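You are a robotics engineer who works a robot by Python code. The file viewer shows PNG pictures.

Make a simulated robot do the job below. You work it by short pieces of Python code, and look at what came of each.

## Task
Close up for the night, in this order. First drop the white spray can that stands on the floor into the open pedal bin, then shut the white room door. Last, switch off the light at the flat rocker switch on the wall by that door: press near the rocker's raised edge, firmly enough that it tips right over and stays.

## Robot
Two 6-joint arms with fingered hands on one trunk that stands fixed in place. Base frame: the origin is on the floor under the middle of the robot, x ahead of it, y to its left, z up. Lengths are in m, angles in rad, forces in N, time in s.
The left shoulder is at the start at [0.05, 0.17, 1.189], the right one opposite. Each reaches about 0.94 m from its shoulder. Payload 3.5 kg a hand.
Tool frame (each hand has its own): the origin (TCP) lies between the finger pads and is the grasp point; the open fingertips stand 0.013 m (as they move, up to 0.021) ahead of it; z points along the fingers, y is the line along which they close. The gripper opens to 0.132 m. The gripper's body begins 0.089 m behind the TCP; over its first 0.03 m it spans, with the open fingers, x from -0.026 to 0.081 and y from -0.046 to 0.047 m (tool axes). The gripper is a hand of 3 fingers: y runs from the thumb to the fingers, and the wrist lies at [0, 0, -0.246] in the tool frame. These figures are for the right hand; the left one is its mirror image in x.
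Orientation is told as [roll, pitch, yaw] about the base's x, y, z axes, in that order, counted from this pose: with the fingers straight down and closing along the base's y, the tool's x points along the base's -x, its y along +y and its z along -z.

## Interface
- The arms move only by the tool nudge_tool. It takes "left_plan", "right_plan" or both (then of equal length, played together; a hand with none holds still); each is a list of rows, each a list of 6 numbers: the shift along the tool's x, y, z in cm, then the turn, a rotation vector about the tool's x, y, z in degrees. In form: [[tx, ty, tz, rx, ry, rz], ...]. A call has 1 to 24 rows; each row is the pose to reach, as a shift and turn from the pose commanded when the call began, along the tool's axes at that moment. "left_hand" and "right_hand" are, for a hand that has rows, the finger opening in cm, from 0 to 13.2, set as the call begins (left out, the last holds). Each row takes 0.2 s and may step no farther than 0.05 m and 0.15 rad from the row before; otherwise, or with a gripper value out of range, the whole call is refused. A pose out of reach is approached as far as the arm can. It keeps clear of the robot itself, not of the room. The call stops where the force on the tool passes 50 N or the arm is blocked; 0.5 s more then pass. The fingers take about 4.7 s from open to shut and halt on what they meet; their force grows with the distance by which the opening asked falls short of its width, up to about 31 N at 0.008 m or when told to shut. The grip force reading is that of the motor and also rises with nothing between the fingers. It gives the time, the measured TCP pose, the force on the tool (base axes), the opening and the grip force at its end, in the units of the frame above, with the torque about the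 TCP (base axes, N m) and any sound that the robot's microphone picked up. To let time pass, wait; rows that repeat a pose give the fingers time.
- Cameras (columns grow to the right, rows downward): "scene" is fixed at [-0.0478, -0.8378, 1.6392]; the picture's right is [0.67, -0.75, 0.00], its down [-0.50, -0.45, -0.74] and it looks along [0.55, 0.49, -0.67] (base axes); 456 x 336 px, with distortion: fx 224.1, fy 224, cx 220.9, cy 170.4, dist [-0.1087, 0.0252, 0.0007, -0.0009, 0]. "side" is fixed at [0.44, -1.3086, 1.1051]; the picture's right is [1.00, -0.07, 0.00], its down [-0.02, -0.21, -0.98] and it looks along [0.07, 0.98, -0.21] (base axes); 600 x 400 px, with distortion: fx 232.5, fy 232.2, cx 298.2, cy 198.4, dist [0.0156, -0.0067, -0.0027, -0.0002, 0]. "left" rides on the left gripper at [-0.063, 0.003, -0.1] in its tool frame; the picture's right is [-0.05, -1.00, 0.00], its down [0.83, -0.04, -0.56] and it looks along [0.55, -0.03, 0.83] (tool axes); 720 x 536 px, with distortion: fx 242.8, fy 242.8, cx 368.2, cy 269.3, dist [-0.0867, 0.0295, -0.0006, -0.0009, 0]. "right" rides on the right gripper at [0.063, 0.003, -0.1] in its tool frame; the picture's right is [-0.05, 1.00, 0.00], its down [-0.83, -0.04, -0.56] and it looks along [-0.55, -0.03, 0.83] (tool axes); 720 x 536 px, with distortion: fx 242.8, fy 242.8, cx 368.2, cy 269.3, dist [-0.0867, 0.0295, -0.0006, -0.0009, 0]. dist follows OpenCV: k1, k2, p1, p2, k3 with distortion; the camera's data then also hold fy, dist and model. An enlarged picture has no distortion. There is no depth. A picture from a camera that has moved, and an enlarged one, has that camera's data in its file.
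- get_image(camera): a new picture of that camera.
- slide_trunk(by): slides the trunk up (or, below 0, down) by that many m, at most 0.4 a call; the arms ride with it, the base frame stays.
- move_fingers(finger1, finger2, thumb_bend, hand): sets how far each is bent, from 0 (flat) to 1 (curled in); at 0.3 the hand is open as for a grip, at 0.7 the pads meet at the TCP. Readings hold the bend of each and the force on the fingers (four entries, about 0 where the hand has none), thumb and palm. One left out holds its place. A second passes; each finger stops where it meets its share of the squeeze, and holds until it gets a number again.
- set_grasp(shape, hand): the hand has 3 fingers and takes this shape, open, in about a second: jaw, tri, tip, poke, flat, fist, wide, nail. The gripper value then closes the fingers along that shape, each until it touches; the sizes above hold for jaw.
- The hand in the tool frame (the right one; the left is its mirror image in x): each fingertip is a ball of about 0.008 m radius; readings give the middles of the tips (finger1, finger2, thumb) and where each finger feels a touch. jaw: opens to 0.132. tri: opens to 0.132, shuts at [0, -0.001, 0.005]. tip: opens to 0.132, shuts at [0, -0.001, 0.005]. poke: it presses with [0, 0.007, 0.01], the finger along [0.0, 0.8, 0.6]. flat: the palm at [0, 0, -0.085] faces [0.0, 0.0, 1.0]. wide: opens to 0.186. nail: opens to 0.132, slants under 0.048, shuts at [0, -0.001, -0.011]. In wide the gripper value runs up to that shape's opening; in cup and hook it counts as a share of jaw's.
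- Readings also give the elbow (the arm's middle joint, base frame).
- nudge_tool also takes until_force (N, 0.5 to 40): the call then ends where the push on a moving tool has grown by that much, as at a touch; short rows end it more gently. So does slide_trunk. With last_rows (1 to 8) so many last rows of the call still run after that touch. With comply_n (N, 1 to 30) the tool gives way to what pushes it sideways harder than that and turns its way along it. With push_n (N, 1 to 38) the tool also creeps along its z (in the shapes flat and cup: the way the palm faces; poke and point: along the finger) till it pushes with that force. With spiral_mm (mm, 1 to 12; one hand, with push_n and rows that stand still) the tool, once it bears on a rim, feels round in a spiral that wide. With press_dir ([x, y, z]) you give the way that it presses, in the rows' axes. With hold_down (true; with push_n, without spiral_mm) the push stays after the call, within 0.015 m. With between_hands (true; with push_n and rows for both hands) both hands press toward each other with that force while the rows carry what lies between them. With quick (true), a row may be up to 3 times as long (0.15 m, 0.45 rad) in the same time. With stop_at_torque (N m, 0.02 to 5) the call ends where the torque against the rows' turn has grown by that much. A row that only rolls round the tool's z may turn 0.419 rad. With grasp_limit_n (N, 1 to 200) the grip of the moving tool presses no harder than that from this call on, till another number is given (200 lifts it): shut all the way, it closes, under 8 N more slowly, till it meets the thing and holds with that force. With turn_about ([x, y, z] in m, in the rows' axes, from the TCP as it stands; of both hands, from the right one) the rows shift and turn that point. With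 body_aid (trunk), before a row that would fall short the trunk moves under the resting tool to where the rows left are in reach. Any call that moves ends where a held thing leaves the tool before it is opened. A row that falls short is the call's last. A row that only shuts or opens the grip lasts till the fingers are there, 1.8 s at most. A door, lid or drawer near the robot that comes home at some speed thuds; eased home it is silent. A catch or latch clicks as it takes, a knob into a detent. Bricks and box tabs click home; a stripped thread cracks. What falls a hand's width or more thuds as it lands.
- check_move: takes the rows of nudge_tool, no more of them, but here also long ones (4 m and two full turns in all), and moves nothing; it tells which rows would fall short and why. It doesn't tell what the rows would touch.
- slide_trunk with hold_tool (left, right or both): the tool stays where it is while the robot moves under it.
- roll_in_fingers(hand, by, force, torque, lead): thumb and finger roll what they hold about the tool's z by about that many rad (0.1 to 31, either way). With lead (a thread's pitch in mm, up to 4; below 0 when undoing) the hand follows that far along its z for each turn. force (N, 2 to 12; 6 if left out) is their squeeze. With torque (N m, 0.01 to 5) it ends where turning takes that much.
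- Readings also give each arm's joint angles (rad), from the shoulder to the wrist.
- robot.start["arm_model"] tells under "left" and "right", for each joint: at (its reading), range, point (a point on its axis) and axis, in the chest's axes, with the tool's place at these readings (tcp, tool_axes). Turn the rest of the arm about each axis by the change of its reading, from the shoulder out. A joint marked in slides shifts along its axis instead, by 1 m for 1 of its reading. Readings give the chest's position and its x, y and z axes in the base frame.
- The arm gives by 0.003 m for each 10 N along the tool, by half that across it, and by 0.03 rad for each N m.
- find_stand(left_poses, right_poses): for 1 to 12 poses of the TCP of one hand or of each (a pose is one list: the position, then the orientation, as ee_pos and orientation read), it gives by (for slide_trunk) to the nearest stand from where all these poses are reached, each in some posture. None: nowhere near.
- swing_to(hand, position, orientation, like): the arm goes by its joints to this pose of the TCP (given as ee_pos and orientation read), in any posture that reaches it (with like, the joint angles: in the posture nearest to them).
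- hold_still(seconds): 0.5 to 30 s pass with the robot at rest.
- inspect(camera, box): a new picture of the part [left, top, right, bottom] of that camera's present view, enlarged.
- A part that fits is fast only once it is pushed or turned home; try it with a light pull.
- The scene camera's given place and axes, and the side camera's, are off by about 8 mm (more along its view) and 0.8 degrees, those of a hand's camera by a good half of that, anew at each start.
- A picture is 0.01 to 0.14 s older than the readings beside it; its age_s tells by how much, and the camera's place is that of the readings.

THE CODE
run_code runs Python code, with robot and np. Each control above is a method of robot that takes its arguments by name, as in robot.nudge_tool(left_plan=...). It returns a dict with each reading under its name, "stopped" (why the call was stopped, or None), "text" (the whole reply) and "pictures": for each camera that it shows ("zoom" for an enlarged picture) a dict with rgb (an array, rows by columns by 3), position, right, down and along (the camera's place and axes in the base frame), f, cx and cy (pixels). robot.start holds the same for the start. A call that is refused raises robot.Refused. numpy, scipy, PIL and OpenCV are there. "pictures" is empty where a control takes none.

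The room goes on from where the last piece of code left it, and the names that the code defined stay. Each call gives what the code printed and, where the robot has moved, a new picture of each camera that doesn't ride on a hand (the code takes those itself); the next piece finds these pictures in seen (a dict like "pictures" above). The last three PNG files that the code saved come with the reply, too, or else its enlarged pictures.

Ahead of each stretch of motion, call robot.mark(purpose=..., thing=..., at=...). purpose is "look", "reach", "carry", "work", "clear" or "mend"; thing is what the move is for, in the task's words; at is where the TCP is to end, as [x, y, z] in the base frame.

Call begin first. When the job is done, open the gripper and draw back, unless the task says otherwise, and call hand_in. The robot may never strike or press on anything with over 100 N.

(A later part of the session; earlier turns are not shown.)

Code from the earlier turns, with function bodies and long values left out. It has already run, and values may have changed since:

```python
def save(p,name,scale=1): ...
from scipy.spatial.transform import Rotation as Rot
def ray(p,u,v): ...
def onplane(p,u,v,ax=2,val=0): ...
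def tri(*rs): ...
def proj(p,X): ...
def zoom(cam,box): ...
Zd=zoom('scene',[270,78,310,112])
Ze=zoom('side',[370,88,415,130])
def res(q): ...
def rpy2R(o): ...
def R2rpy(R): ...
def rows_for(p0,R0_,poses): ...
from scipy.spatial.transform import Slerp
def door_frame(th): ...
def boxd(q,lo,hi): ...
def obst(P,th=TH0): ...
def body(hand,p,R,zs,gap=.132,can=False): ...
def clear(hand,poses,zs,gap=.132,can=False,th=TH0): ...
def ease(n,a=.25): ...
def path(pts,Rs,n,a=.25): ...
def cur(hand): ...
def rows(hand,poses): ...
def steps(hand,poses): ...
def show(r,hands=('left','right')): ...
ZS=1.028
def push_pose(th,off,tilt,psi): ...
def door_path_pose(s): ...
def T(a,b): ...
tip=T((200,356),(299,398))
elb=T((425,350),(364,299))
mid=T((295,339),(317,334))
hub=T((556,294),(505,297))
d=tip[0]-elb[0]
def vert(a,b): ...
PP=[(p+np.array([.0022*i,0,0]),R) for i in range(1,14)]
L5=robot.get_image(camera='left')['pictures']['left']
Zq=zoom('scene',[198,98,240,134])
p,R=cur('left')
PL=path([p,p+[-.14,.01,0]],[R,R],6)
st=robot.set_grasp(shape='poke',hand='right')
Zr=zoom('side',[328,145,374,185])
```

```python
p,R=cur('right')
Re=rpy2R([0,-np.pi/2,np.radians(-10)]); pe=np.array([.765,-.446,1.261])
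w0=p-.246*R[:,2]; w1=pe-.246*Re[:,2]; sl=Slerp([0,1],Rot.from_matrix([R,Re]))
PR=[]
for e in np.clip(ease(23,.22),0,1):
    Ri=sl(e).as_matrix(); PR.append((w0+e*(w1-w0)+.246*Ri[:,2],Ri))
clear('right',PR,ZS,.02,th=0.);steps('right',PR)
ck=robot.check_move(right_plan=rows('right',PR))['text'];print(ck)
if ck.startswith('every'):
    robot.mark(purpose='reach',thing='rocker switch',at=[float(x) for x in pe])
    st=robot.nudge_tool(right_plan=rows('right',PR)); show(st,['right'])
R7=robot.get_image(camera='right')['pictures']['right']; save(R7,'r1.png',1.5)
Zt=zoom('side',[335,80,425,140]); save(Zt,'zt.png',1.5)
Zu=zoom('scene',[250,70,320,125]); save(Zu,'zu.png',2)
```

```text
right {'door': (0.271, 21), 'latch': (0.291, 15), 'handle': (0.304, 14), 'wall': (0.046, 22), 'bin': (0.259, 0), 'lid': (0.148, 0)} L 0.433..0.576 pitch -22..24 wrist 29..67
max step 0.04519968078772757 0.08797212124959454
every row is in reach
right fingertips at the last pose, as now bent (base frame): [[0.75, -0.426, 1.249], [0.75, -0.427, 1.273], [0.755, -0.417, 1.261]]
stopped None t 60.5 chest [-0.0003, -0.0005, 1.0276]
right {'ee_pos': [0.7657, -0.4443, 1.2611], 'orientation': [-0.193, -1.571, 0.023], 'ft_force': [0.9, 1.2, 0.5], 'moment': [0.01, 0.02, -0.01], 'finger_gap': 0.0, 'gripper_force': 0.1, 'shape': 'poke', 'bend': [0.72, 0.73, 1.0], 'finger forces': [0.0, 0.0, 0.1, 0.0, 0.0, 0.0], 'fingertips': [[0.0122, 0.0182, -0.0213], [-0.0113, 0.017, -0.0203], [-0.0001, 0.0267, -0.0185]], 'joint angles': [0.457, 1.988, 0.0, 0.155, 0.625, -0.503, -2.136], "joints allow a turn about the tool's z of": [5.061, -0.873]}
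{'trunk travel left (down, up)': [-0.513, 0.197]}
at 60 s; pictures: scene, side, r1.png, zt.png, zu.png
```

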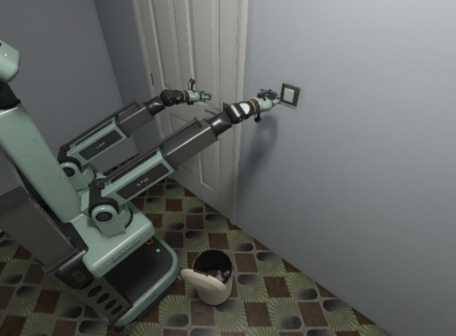

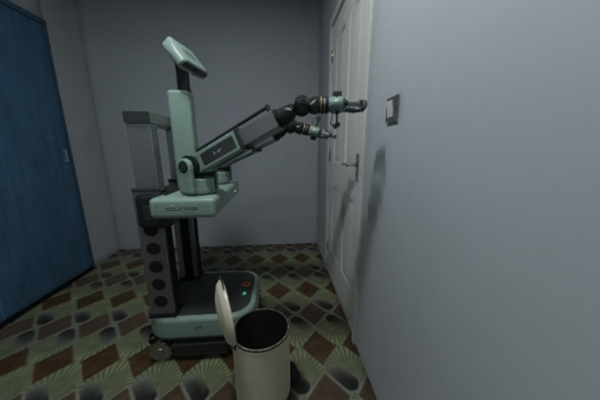

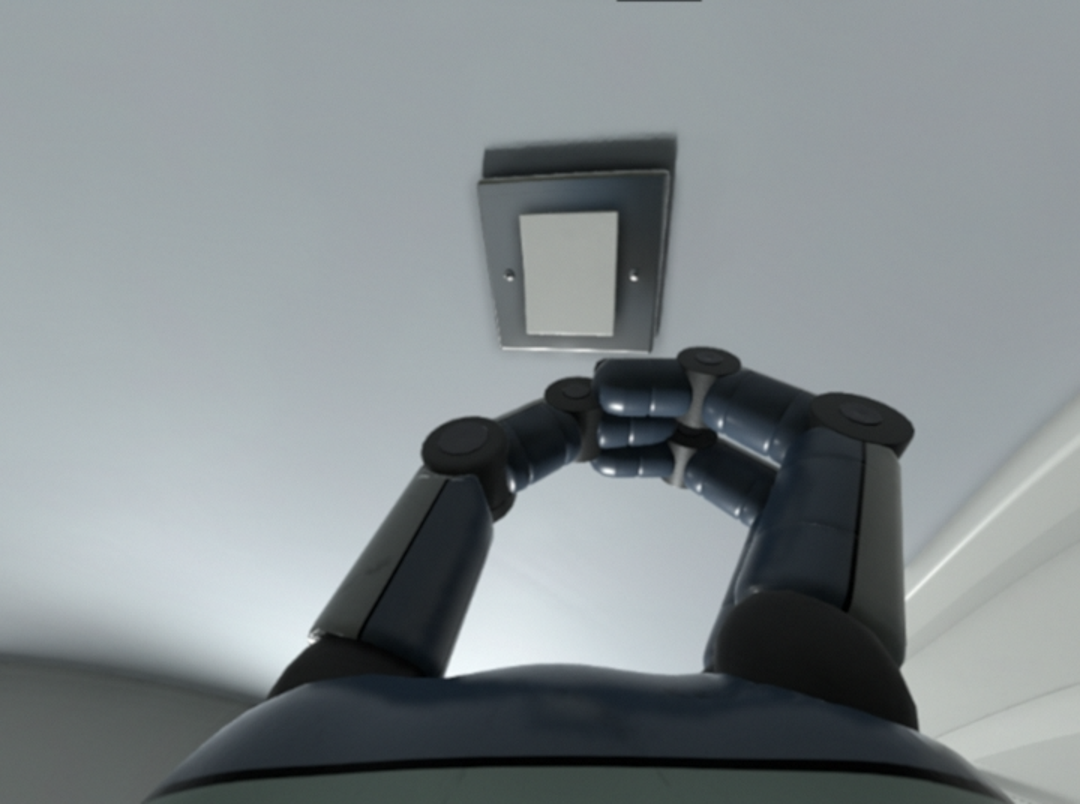

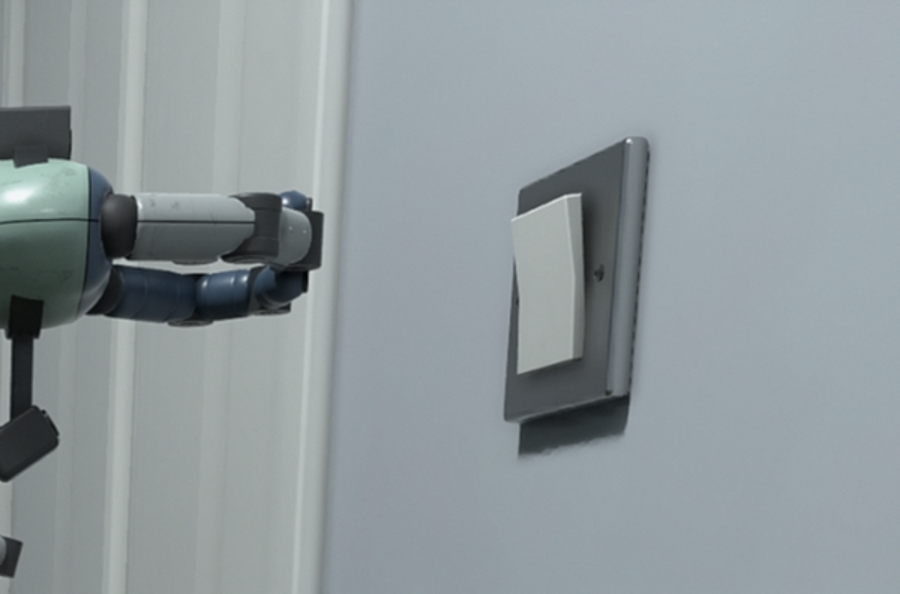

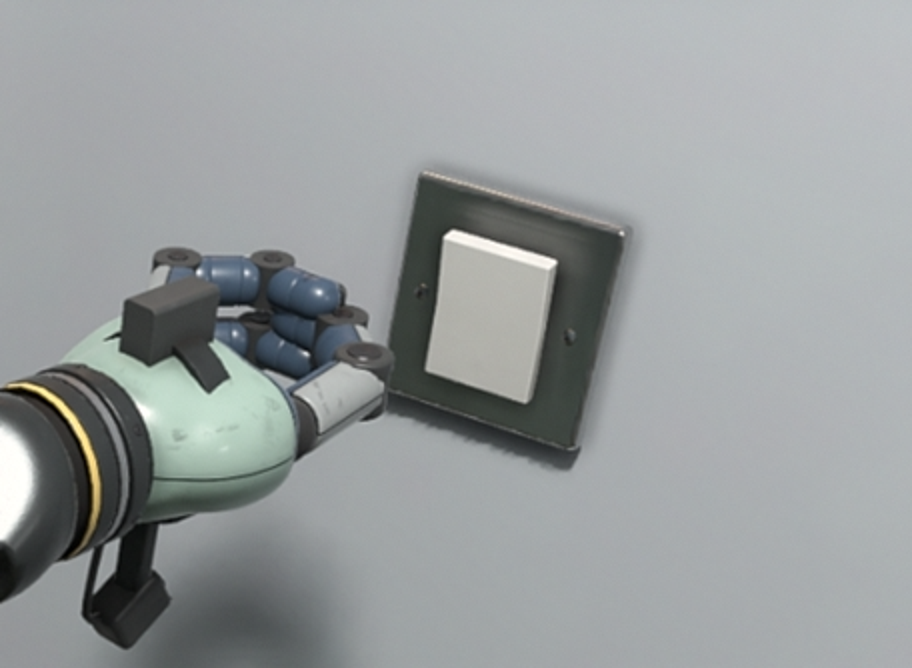

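```python
robot.mark(purpose='reach',thing='rocker switch',at=[.766,-.444,1.261])
st=robot.move_fingers(thumb_bend=0.68,hand='right'); show(st,['right'])
Zv=zoom('right',[260,90,520,330]); save(Zv,'zv.png',1.5)
Zt=zoom('side',[335,80,425,140]); save(Zt,'zt.png',1.5)
Zu=zoom('scene',[250,70,320,125]); save(Zu,'zu.png',2)
```

```text
stopped None t 61.5 chest [-0.0003, -0.0005, 1.0276]
right {'ee_pos': [0.7657, -0.4443, 1.2611], 'orientation': [-0.286, -1.57, 0.116], 'ft_force': [-0.6, -0.3, 0.3], 'mean force': [0.17, 0.01, 0.09], 'moment': [0.03, 0.01, 0.02], 'finger_gap': 0.0, 'gripper_force': 0.1, 'shape': 'fingers', 'bend': [0.74, 0.74, 1.0], 'finger forces': [0.0, 0.0, 0.0, 0.0, 0.1, 0.1], 'fingertips': [[0.012, 0.0164, -0.024], [-0.0122, 0.0154, -0.0247], [0.0001, 0.0247, -0.025]], 'joint angles': [0.457, 1.988, 0.0, 0.155, 0.625, -0.503, -2.136]}
{'trunk travel left (down, up)': [-0.513, 0.197]}
at 62 s; pictures: scene, side, zv.png, zt.png, zu.png
```

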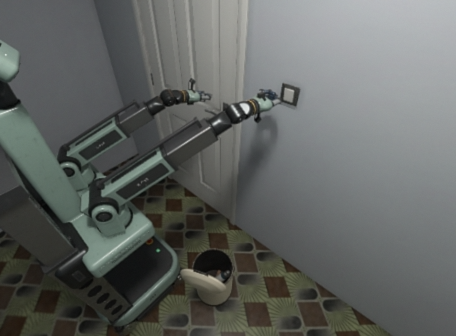

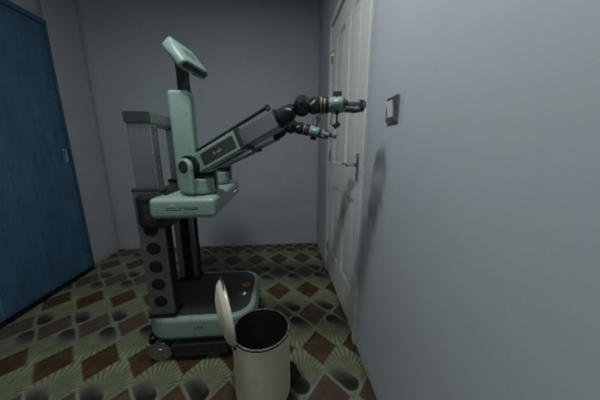

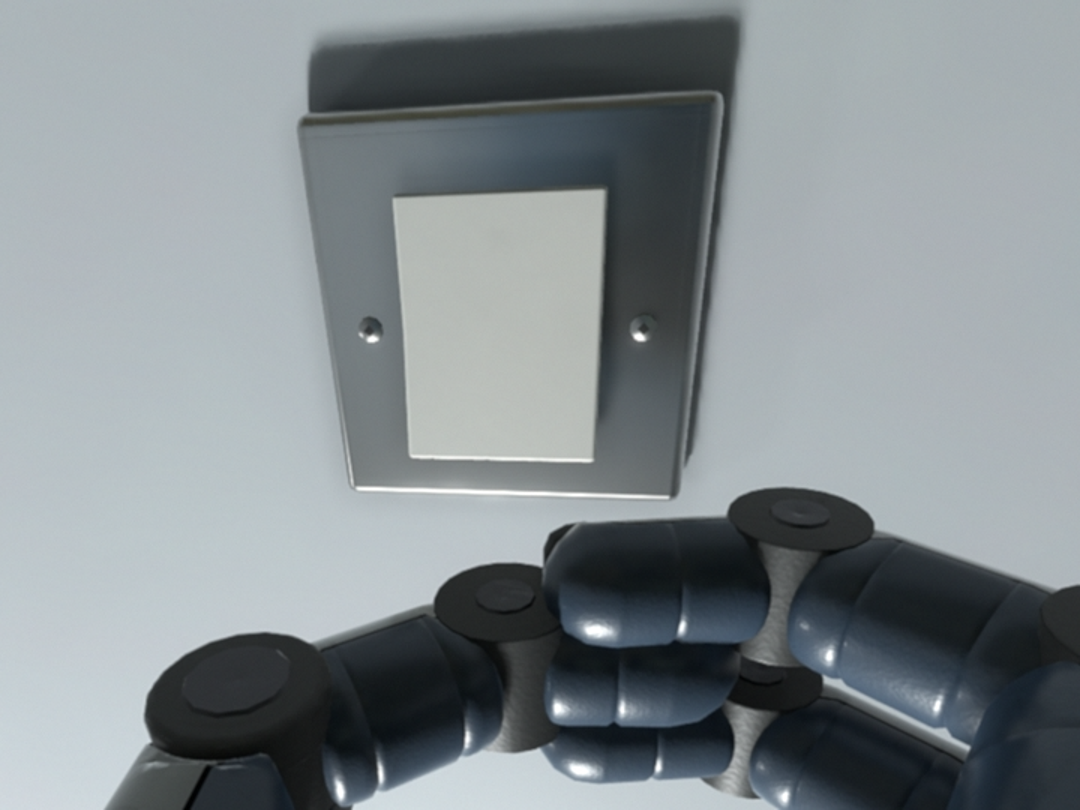

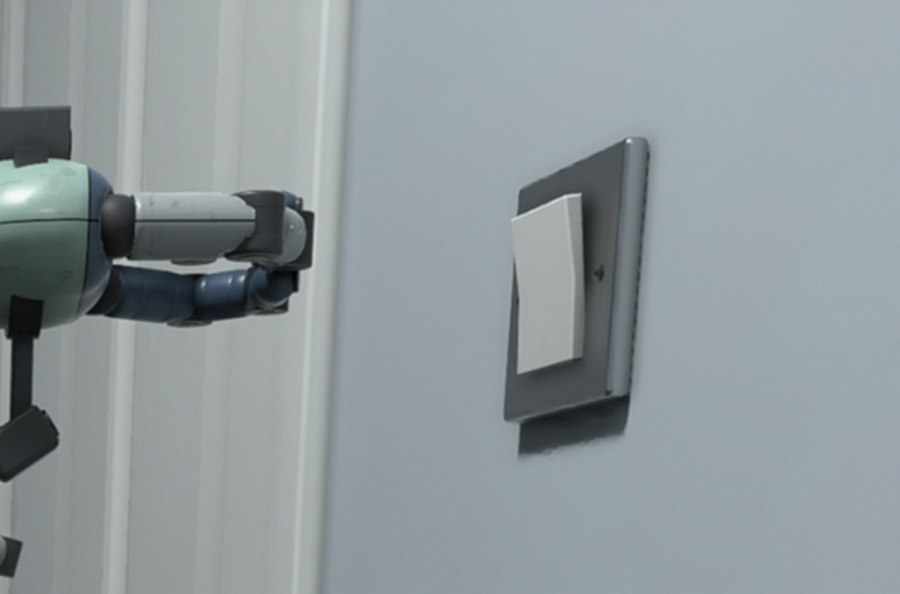

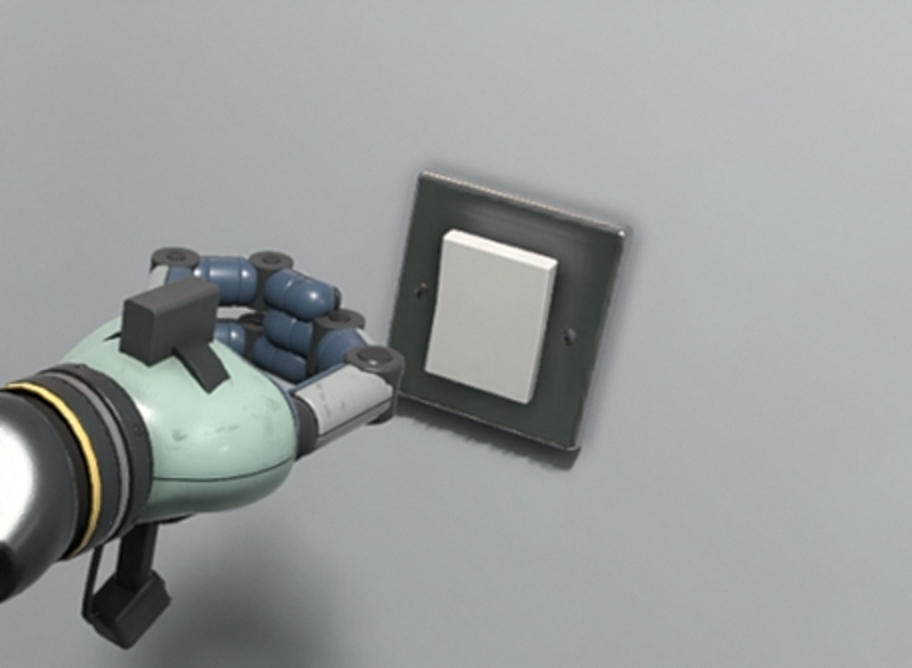

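```python
robot.mark(purpose='mend',thing='rocker switch',at=[.766,-.444,1.261])
st=robot.set_grasp(shape='jaw',hand='right'); show(st,['right'])
for nm,a,b,c in [('TL',(351,217),(361,202),(593,461)),('TR',(523,267),(439,167),(409,458)),('BL',(321,431),(371,423),(605,189)),('BR',(485,485),(448,402),(393,198))]:
    print(nm,tri(ray(Zd,a[0]/2,a[1]/2),ray(Ze,b[0]/1.5,b[1]/1.5),ray(Zv,c[0]/1.5,c[1]/1.5)), onplane(Zv,c[0]/1.5,c[1]/1.5,0,.829 if nm[0]=='T' else .836))
save(robot.get_image(camera='right')['pictures']['right'],'r1.png',1.5)
```

```text
stopped None t 62.4 chest [-0.0003, -0.0005, 1.0276]
right {'ee_pos': [0.7657, -0.4443, 1.2611], 'orientation': [-0.28, -1.567, 0.108], 'ft_force': [-0.2, 0.0, 0.3], 'moment': [0.01, -0.01, 0.02], 'finger_gap': 0.1317, 'gripper_force': 0.1, 'shape': 'jaw', 'bend': [0.3, 0.29, 0.3], 'finger forces': [0.0, 0.0, 0.0, 0.1, 0.0, 0.0], 'fingertips': [[0.0118, 0.0744, 0.0062], [-0.0117, 0.0746, 0.0062], [-0.0001, -0.0721, 0.0065]], 'joint angles': [0.457, 1.988, 0.0, 0.155, 0.625, -0.503, -2.136]}
{'trunk travel left (down, up)': [-0.513, 0.197]}
TL (array([ 0.827 , -0.4257,  1.2694]), [0.0019, 0.0019, 0.0024]) [ 0.829  -0.4271  1.2682]
TR (array([ 0.8275, -0.4681,  1.2696]), [0.0013, 0.0021, 0.0019]) [ 0.829  -0.4689  1.2683]
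BL (array([ 0.8332, -0.4259,  1.2161]), [0.0019, 0.0012, 0.0014]) [ 0.836  -0.4272  1.2157]
BR (array([ 0.8339, -0.468 ,  1.2159]), [0.0012, 0.0012, 0.0005]) [ 0.836  -0.469   1.2158]
at 62 s; pictures: scene, side, r1.png
```

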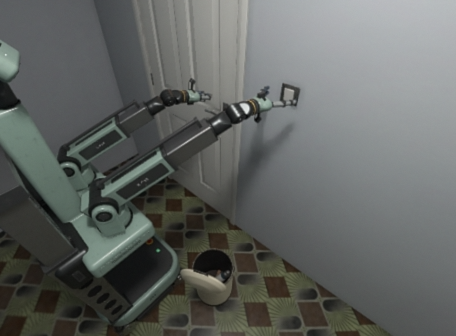

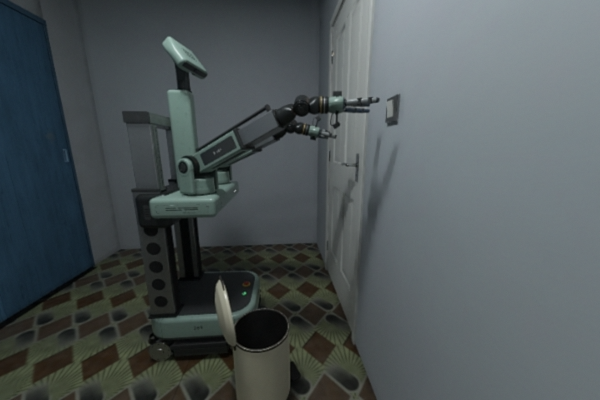

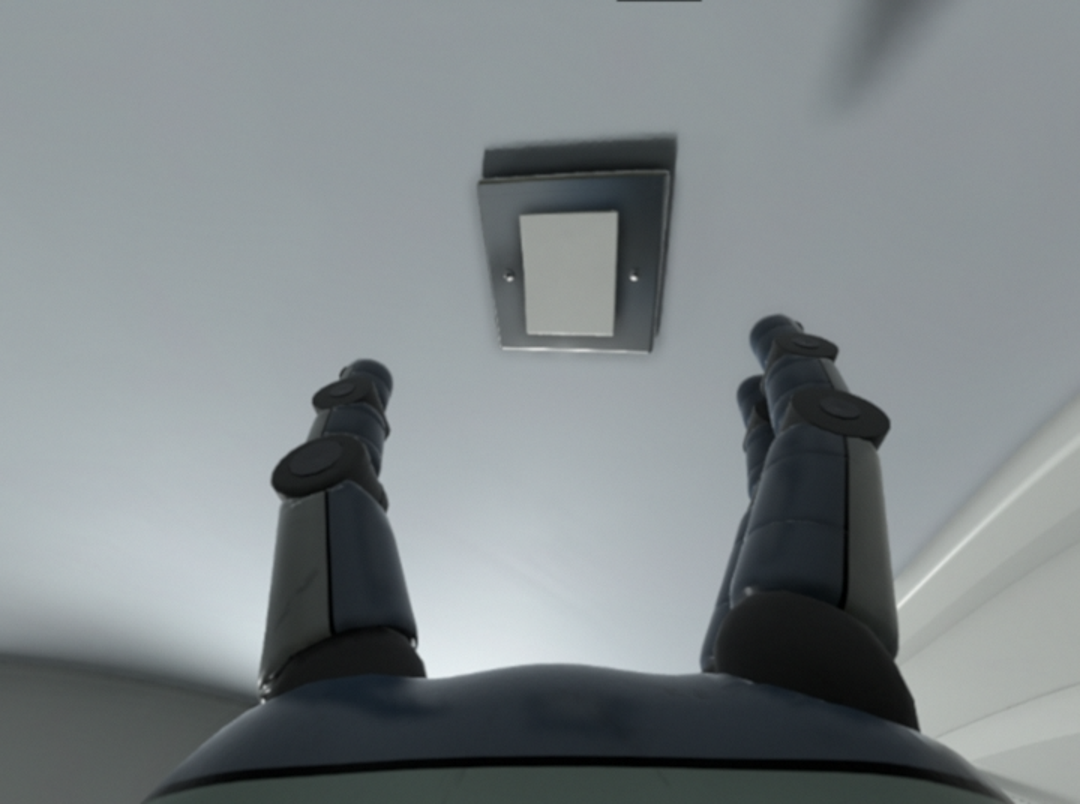

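```python
robot.mark(purpose='reach',thing='rocker switch',at=[.815,-.452,1.262])
st=robot.set_grasp(shape='fist',hand='right'); show(st,['right'])
ft=np.array(st['right_fingertips'])
if ft[2,2]>-.018 and ft[:2,2].max()<-.05:
    p,R=cur('right')
    PR=path([p,[.808,-.452,1.262]],[R,R],4)
    st=robot.nudge_tool(right_plan=rows('right',PR)); show(st,['right'])
p,R=cur('right');print('thumb',p+R@np.array(st['right_fingertips'][2]))
save(robot.get_image(camera='right')['pictures']['right'],'r1.png',1.5)
Zt=zoom('side',[335,80,425,140]); save(Zt,'zt.png',1.5)
Zu=zoom('scene',[250,70,320,125]); save(Zu,'zu.png',2)
```

```text
stopped None t 64.0 chest [-0.0003, -0.0005, 1.0276]
right {'ee_pos': [0.7656, -0.4443, 1.2611], 'orientation': [-0.28, -1.567, 0.108], 'ft_force': [0.3, -1.1, -0.6], 'moment': [0.0, 0.03, 0.02], 'finger_gap': 0.0, 'gripper_force': 0.0, 'shape': 'fist', 'bend': [1.0, 1.0, 0.82], 'finger forces': [0.0, 0.0, 0.0, 0.1, 0.0, 0.1], 'fingertips': [[0.012, -0.0349, -0.0764], [-0.012, -0.0361, -0.0762], [0.0003, 0.0036, -0.004]], 'joint angles': [0.457, 1.99, 0.0, 0.155, 0.625, -0.503, -2.136]}
{'trunk travel left (down, up)': [-0.513, 0.197]}
stopped None t 65.5 chest [-0.0002, -0.0005, 1.0276]
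right {'ee_pos': [0.8077, -0.4531, 1.2613], 'orientation': [-0.129, -1.57, -0.044], 'ft_force': [0.5, 0.1, -0.2], 'moment': [-0.01, 0.0, 0.0], 'finger_gap': 0.0, 'gripper_force': 0.1, 'shape': 'fist', 'bend': [1.0, 1.0, 0.74], 'finger forces': [0.0, 0.1, 0.1, 0.0, 0.0, 0.0], 'fingertips': [[0.012, -0.0346, -0.08], [-0.0125, -0.0334, -0.0792], [0.0003, 0.0018, -0.0136]], 'joint angles': [0.435, 1.963, 0.0, 0.195, 0.614, -0.469, -2.135], "joints allow a turn about the tool's z of": [5.061, -0.873]}
{'trunk travel left (down, up)': [-0.513, 0.197]}
thumb [ 0.7946 -0.449   1.261 ]
at 65 s; pictures: scene, side, r1.png, zt.png, zu.png
```

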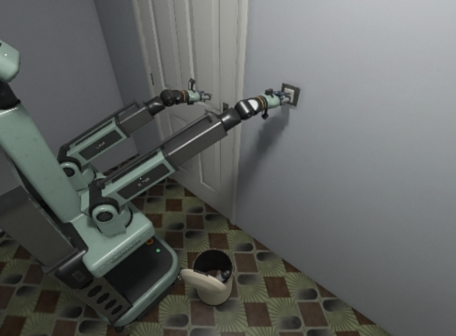

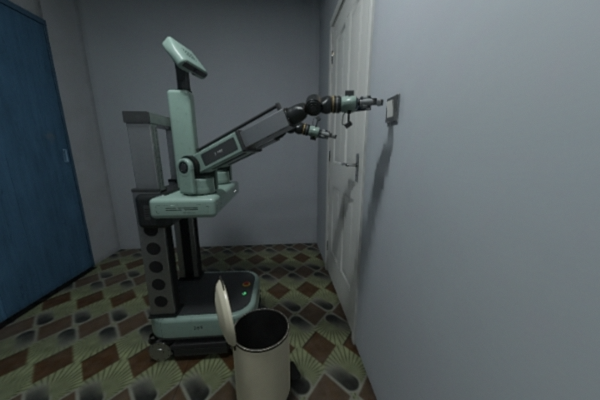

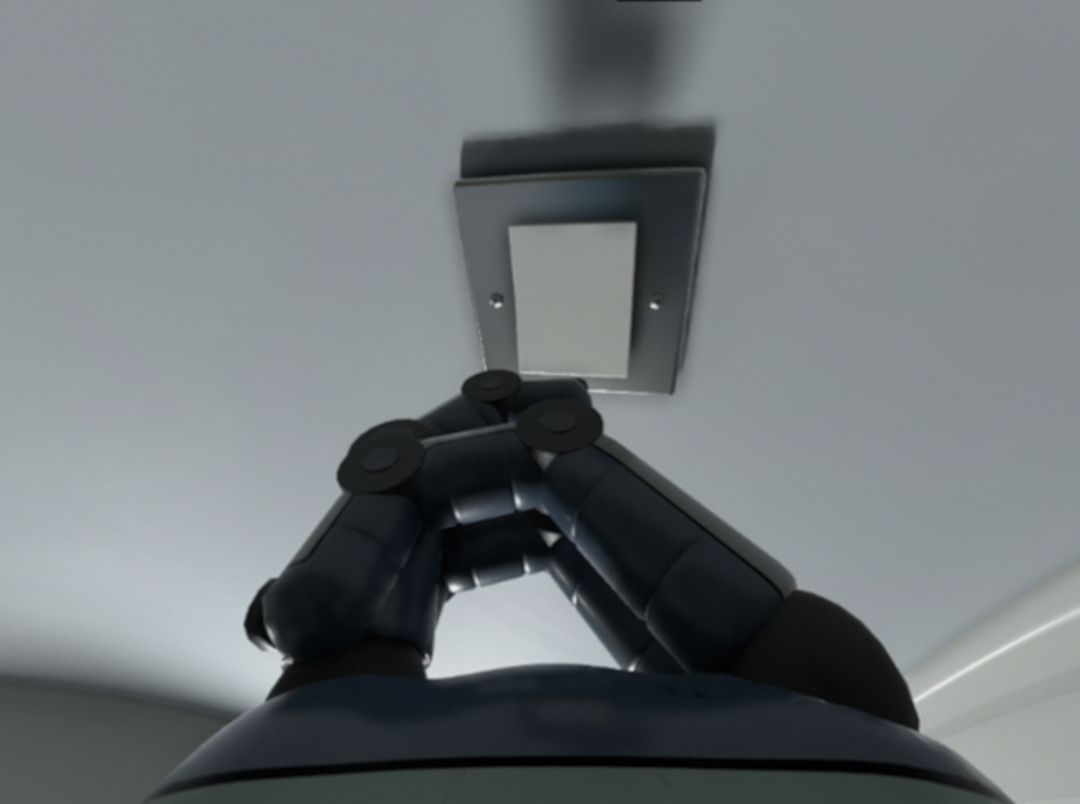

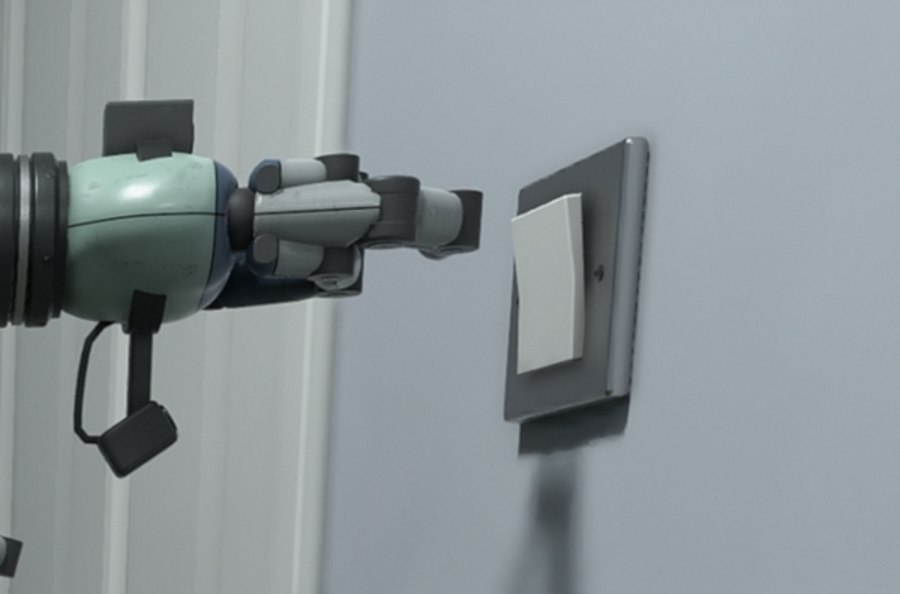

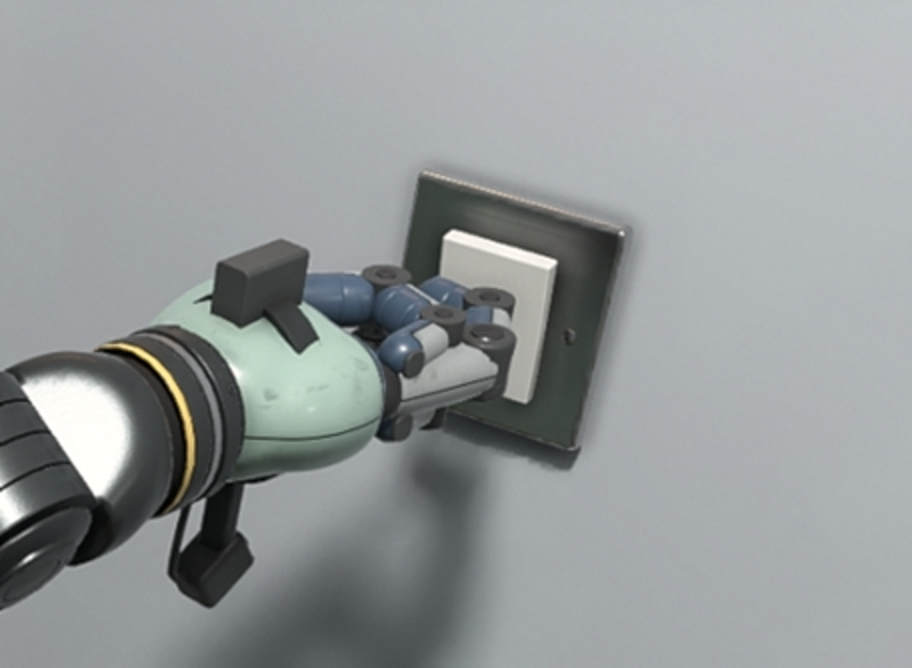

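```python
p,R=cur('right')
xs=[.005,.010,.015,.019]+list(np.arange(.022,.050,.0025))
PP=[(p+np.array([x,.006*min(1,x/.015),.001*min(1,x/.015)]),R) for x in xs]
robot.mark(purpose='work',thing='rocker switch',at=[.84,-.447,1.262])
st=robot.nudge_tool(right_plan=rows('right',PP),until_force=14); show(st,['right'])
save(robot.get_image(camera='right')['pictures']['right'],'r1.png',1.5)
Zt=zoom('side',[370,88,415,130]); save(Zt,'zt.png',1.5)
```

```text
stopped stopped in row 14 (right hand): the force on the tool changed by as much as was asked; the commanded pose now lies on the row's line, as far along as the tool got t 68.8 chest [-0.0014, -0.0004, 1.028]
right {'ee_pos': [0.8367, -0.4476, 1.2634], 'orientation': [-0.912, -1.569, 0.745], 'ft_force': [-12.1, 0.3, -0.5], 'moment': [0.0, 0.07, 0.14], 'finger_gap': 0.0, 'gripper_force': 0.1, 'shape': 'fist', 'bend': [1.0, 1.0, 0.81], 'finger forces': [0.0, 0.0, 0.0, 0.0, 11.5, 0.0], 'fingertips': [[0.0116, -0.0318, -0.0795], [-0.0123, -0.0324, -0.0802], [0.0001, 0.0052, -0.0107]], 'touch': [None, None, [0.0052, 0.0099, -0.003]], 'joint angles': [0.408, 1.95, 0.0, 0.22, 0.583, -0.447, -2.11], "joints allow a turn about the tool's z of": [5.061, -0.873]}
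{'trunk travel left (down, up)': [-0.513, 0.197], 'heard': 'click', 'stopped in row 14 (right hand)': "the force on the tool changed by as much as was asked; the commanded pose now lies on the row's line, as far along as the tool got"}
at 69 s; pictures: scene, side, r1.png, zt.png
```

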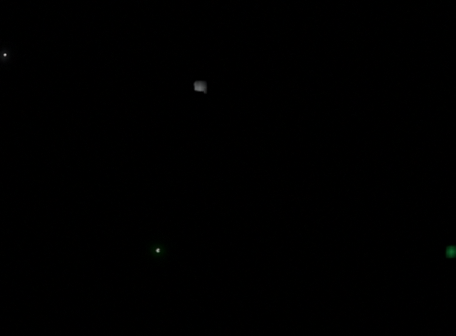

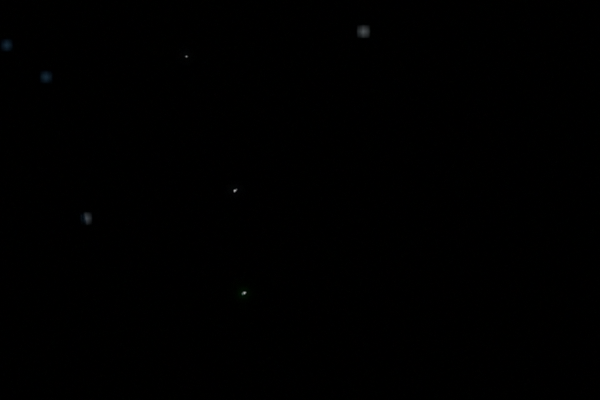

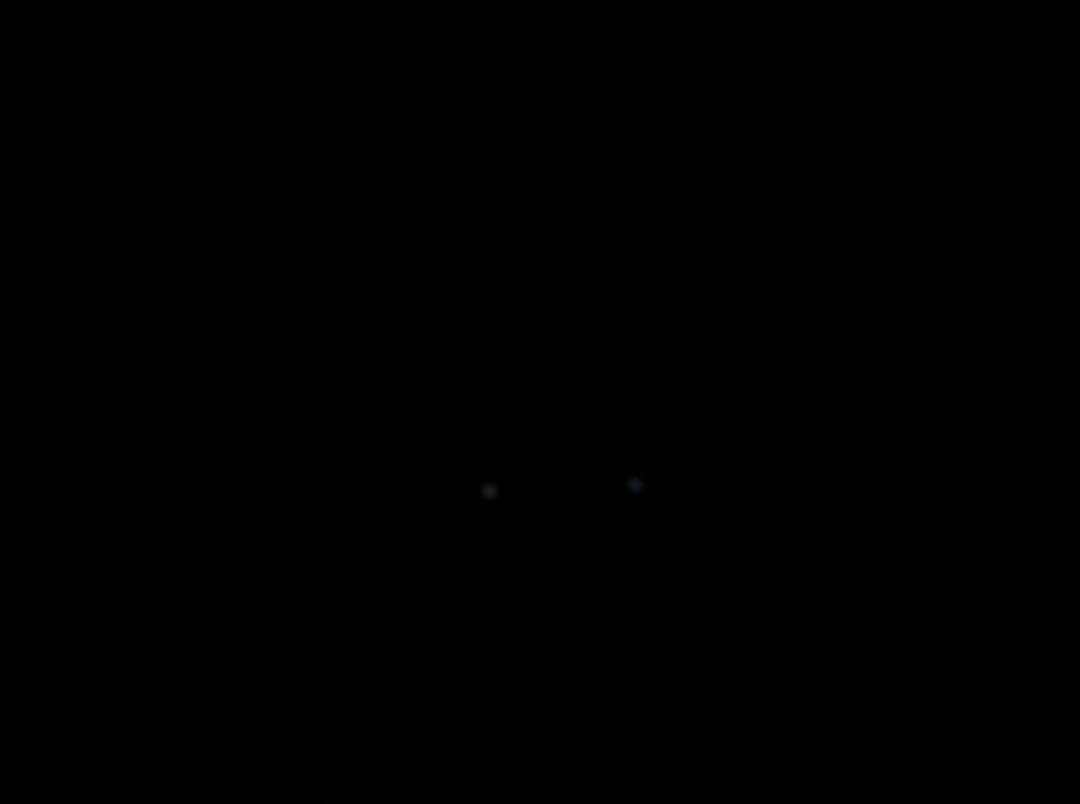

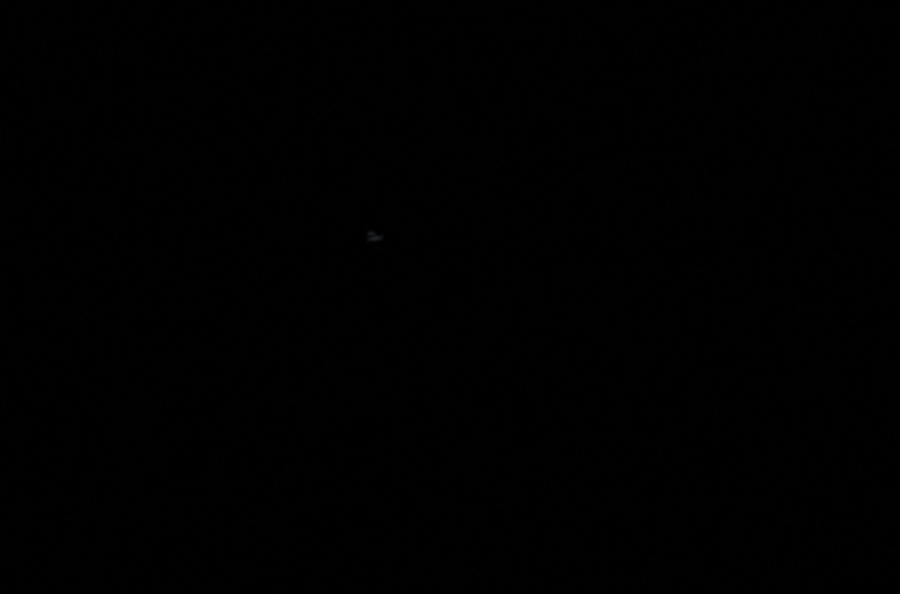

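```python
p,R=cur('right')
PR=path([p,p+[-.13,.015,0]],[R,R],6)
robot.mark(purpose='clear',thing='rocker switch',at=[float(x) for x in PR[-1][0]])
st=robot.nudge_tool(right_plan=rows('right',PR)); show(st,['right'])
st=robot.set_grasp(shape='jaw',hand='right'); print(st.get('heard'))
st=robot.set_grasp(shape='jaw',hand='left'); show(st)
for c in ('scene','side','left','right'):
    print(c,robot.get_image(camera=c)['pictures'][c]['rgb'].mean())
```

```text
stopped None t 70.5 chest [-0.0005, 0.0004, 1.0278]
right {'ee_pos': [0.7112, -0.4309, 1.2643], 'orientation': [-0.61, -1.569, 0.441], 'ft_force': [-0.6, -0.5, -0.3], 'moment': [-0.01, 0.03, 0.01], 'finger_gap': 0.0, 'gripper_force': 0.0, 'shape': 'fist', 'bend': [1.0, 1.0, 0.73], 'finger forces': [0.0, 0.0, 0.0, 0.0, 0.0, 0.1], 'fingertips': [[0.0116, -0.0319, -0.0811], [-0.0127, -0.0316, -0.0824], [0.0006, 0.0023, -0.014]], 'joint angles': [0.48, 2.035, 0.0, 0.108, 0.618, -0.552, -2.115], "joints allow a turn about the tool's z of": [5.061, -0.873]}
{'trunk travel left (down, up)': [-0.513, 0.197]}
None
stopped None t 72.3 chest [-0.0004, 0.0004, 1.0278]
left {'ee_pos': [0.735, -0.0655, 1.1639], 'orientation': [-0.008, -1.329, -0.092], 'ft_force': [-0.1, -0.1, 1.0], 'moment': [0.0, -0.01, -0.02], 'finger_gap': 0.0595, 'gripper_force': 0.0, 'shape': 'jaw', 'bend': [1.0, 1.0, 0.25], 'finger forces': [0.0, 0.0, 0.1, 0.0, 0.1, 0.1], 'fingertips': [[-0.012, -0.0437, -0.0725], [0.0112, -0.0444, -0.0714], [0.0002, -0.0571, 0.0097]], 'joint angles': [-0.443, 1.948, 0.0, 0.112, -0.531, -0.707, 2.079]}
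right {'ee_pos': [0.7115, -0.431, 1.2641], 'orientation': [-0.304, -1.569, 0.131], 'ft_force': [0.0, -0.3, -0.9], 'moment': [0.03, 0.02, 0.0], 'finger_gap': 0.056, 'gripper_force': 0.1, 'shape': 'jaw', 'bend': [1.0, 1.0, 0.31], 'finger forces': [0.0, 0.0, 0.0, 0.0, 0.0, 0.0], 'fingertips': [[0.0124, -0.0477, -0.071], [-0.0113, -0.0474, -0.0705], [-0.001, -0.0535, 0.0074]], 'joint angles': [0.48, 2.035, 0.0, 0.108, 0.618, -0.552, -2.115]}
{'trunk travel left (down, up)': [-0.513, 0.197]}
scene 0.31596569548872183
side 0.3572680555555556
left 0.5030628109452736
right 0.3801945135433941
at 72 s; pictures: scene, side
```

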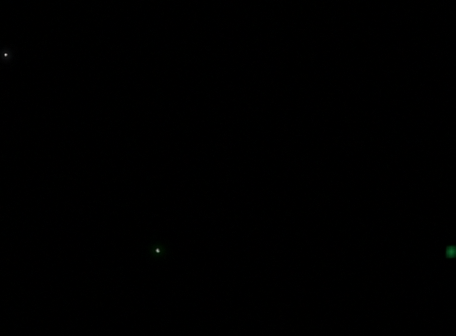

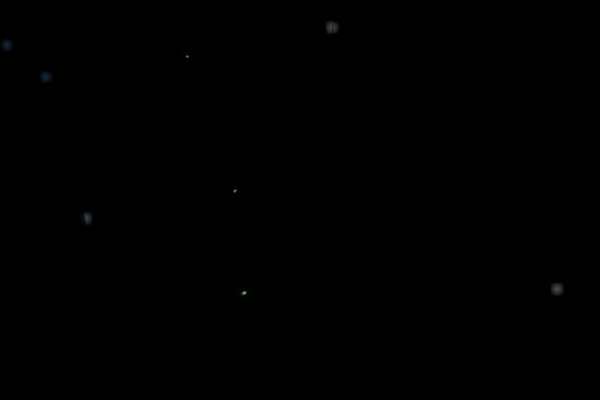

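```python
st=robot.hold_still(seconds=1.0); show(st)
```

```text
stopped None t 75.4 chest [-0.0004, 0.0004, 1.0278]
left {'ee_pos': [0.735, -0.0655, 1.164], 'orientation': [-0.008, -1.329, -0.092], 'ft_force': [-0.1, -0.5, -0.3], 'mean force': [-0.02, 0.05, 0.02], 'moment': [0.02, 0.0, 0.05], 'finger_gap': 0.0539, 'gripper_force': 0.0, 'shape': 'jaw', 'bend': [1.0, 1.0, 0.32], 'finger forces': [0.0, 0.0, 0.0, 0.0, 0.0, 0.0], 'fingertips': [[-0.0122, -0.0467, -0.0738], [0.0122, -0.0469, -0.0744], [-0.0002, -0.0547, 0.0049]], 'joint angles': [-0.443, 1.948, 0.0, 0.112, -0.531, -0.707, 2.079]}
right {'ee_pos': [0.7115, -0.431, 1.2641], 'orientation': [-0.313, -1.569, 0.144], 'ft_force': [-0.3, 1.4, -0.5], 'mean force': [0.3, 0.15, -0.03], 'moment': [0.0, 0.02, -0.01], 'finger_gap': 0.0536, 'gripper_force': 0.0, 'shape': 'jaw', 'bend': [1.0, 1.0, 0.34], 'finger forces': [0.0, 0.0, 0.0, 0.0, 0.0, 0.0], 'fingertips': [[0.0126, -0.048, -0.0714], [-0.0116, -0.0481, -0.0711], [0.0005, -0.0494, 0.0051]], 'joint angles': [0.48, 2.035, 0.0, 0.108, 0.618, -0.552, -2.115]}
{'trunk travel left (down, up)': [-0.513, 0.197]}
at 75 s; pictures: scene, side
```

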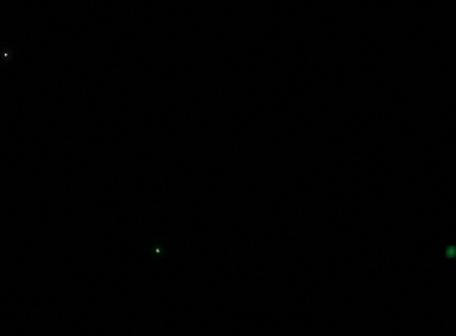

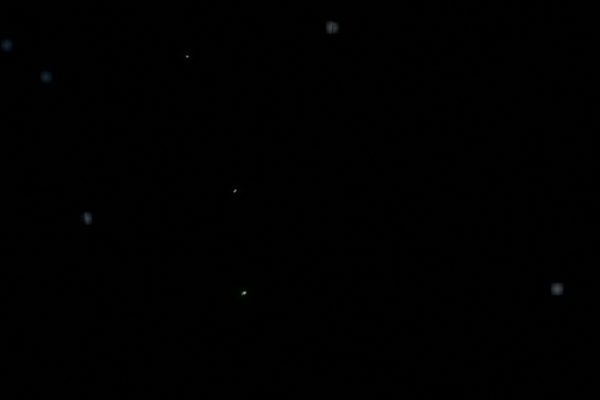

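```python
robot.mark(purpose='mend',thing='open the hands',at=[.711,-.431,1.264])
st=robot.set_grasp(shape='wide',hand='right'); show(st,['right'])
if st['right_bend'][0]<.6:
    st=robot.set_grasp(shape='wide',hand='left'); show(st)
```

```text
stopped None t 76.3 chest [-0.0004, 0.0004, 1.0278]
right {'ee_pos': [0.7115, -0.431, 1.2641], 'orientation': [-0.312, -1.568, 0.142], 'ft_force': [-1.0, -0.2, -0.2], 'moment': [0.01, 0.01, 0.04], 'finger_gap': 0.082, 'gripper_force': 0.1, 'shape': 'wide', 'bend': [1.0, 1.0, 0.12], 'finger forces': [0.0, 0.0, 0.0, 0.0, 0.1, 0.0], 'fingertips': [[0.0116, -0.0506, -0.075], [-0.0122, -0.0506, -0.0749], [0.0005, -0.0776, -0.0038]], 'joint angles': [0.48, 2.035, 0.0, 0.108, 0.618, -0.552, -2.115]}
{'trunk travel left (down, up)': [-0.513, 0.197]}
at 76 s; pictures: scene, side
```

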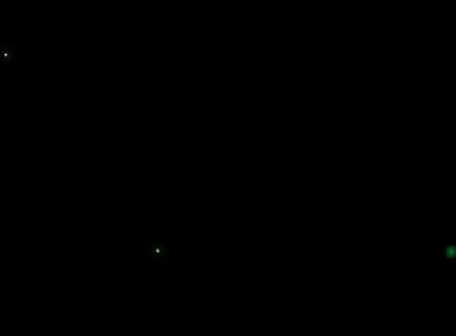

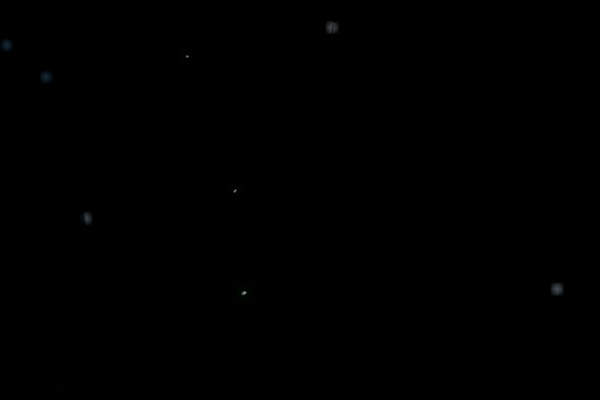

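```python
def free(h):
    global st
    robot.mark(purpose='mend',thing='open the hands',at=st[h+'_ee_pos'])
    st=robot.move_fingers(finger1=1,finger2=1,thumb_bend=0,hand=h); print(h,st[h+'_bend'],st[h+'_fingertips'])
    st=robot.move_fingers(finger1=.3,finger2=.3,thumb_bend=0,hand=h); print(h,st[h+'_bend'],st[h+'_fingertips'])
    return max(st[h+'_bend'][:2])<.8
if free('right'): free('left')
show(st)
```

```text
right [1.0, 1.0, 0.08] [[0.0119, -0.0456, -0.08], [-0.012, -0.0459, -0.0799], [0.0002, -0.0821, -0.0027]]
right [1.0, 1.0, 0.1] [[0.0115, -0.0473, -0.0802], [-0.0121, -0.047, -0.0793], [-0.0004, -0.09, -0.0044]]
stopped None t 79.3 chest [-0.0004, 0.0004, 1.0278]
left {'ee_pos': [0.735, -0.0655, 1.1639], 'orientation': [-0.008, -1.329, -0.092], 'ft_force': [0.8, -0.3, 0.0], 'mean force': [0.05, 0.24, 0.01], 'moment': [-0.03, 0.02, -0.02], 'finger_gap': 0.0539, 'gripper_force': 0.0, 'shape': 'jaw', 'bend': [1.0, 1.0, 0.33], 'finger forces': [0.0, 0.0, 0.0, 0.0, 0.0, 0.0], 'fingertips': [[-0.0122, -0.0467, -0.0738], [0.0118, -0.0483, -0.0739], [-0.0005, -0.0535, 0.005]], 'joint angles': [-0.443, 1.948, 0.0, 0.112, -0.531, -0.707, 2.079]}
right {'ee_pos': [0.7115, -0.431, 1.2641], 'orientation': [-0.326, -1.57, 0.154], 'ft_force': [-0.1, 0.1, 0.3], 'mean force': [-0.07, 0.03, 0.2], 'moment': [-0.01, 0.01, 0.03], 'finger_gap': 0.0719, 'gripper_force': 0.0, 'shape': 'fingers', 'bend': [1.0, 1.0, 0.1], 'finger forces': [0.1, 0.0, 0.0, 0.0, 0.0, 0.0], 'fingertips': [[0.0115, -0.0473, -0.0802], [-0.0121, -0.047, -0.0793], [-0.0004, -0.09, -0.0044]], 'joint angles': [0.48, 2.035, 0.0, 0.108, 0.618, -0.552, -2.115]}
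{'trunk travel left (down, up)': [-0.513, 0.197]}
at 79 s; pictures: scene, side
```

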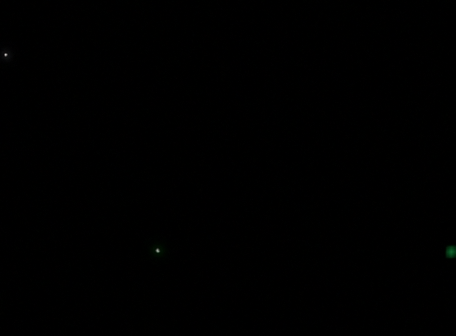

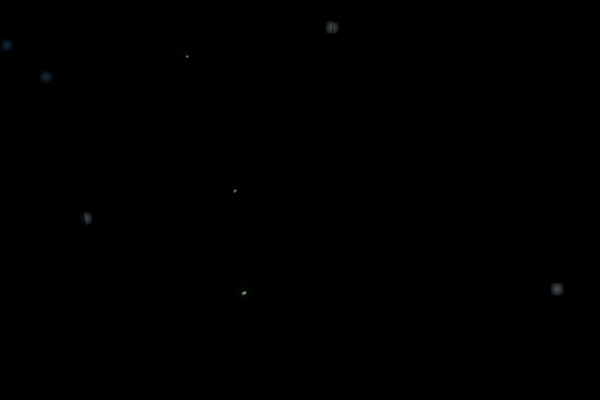

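Request:
hand_in()

```text
Handed in.
```

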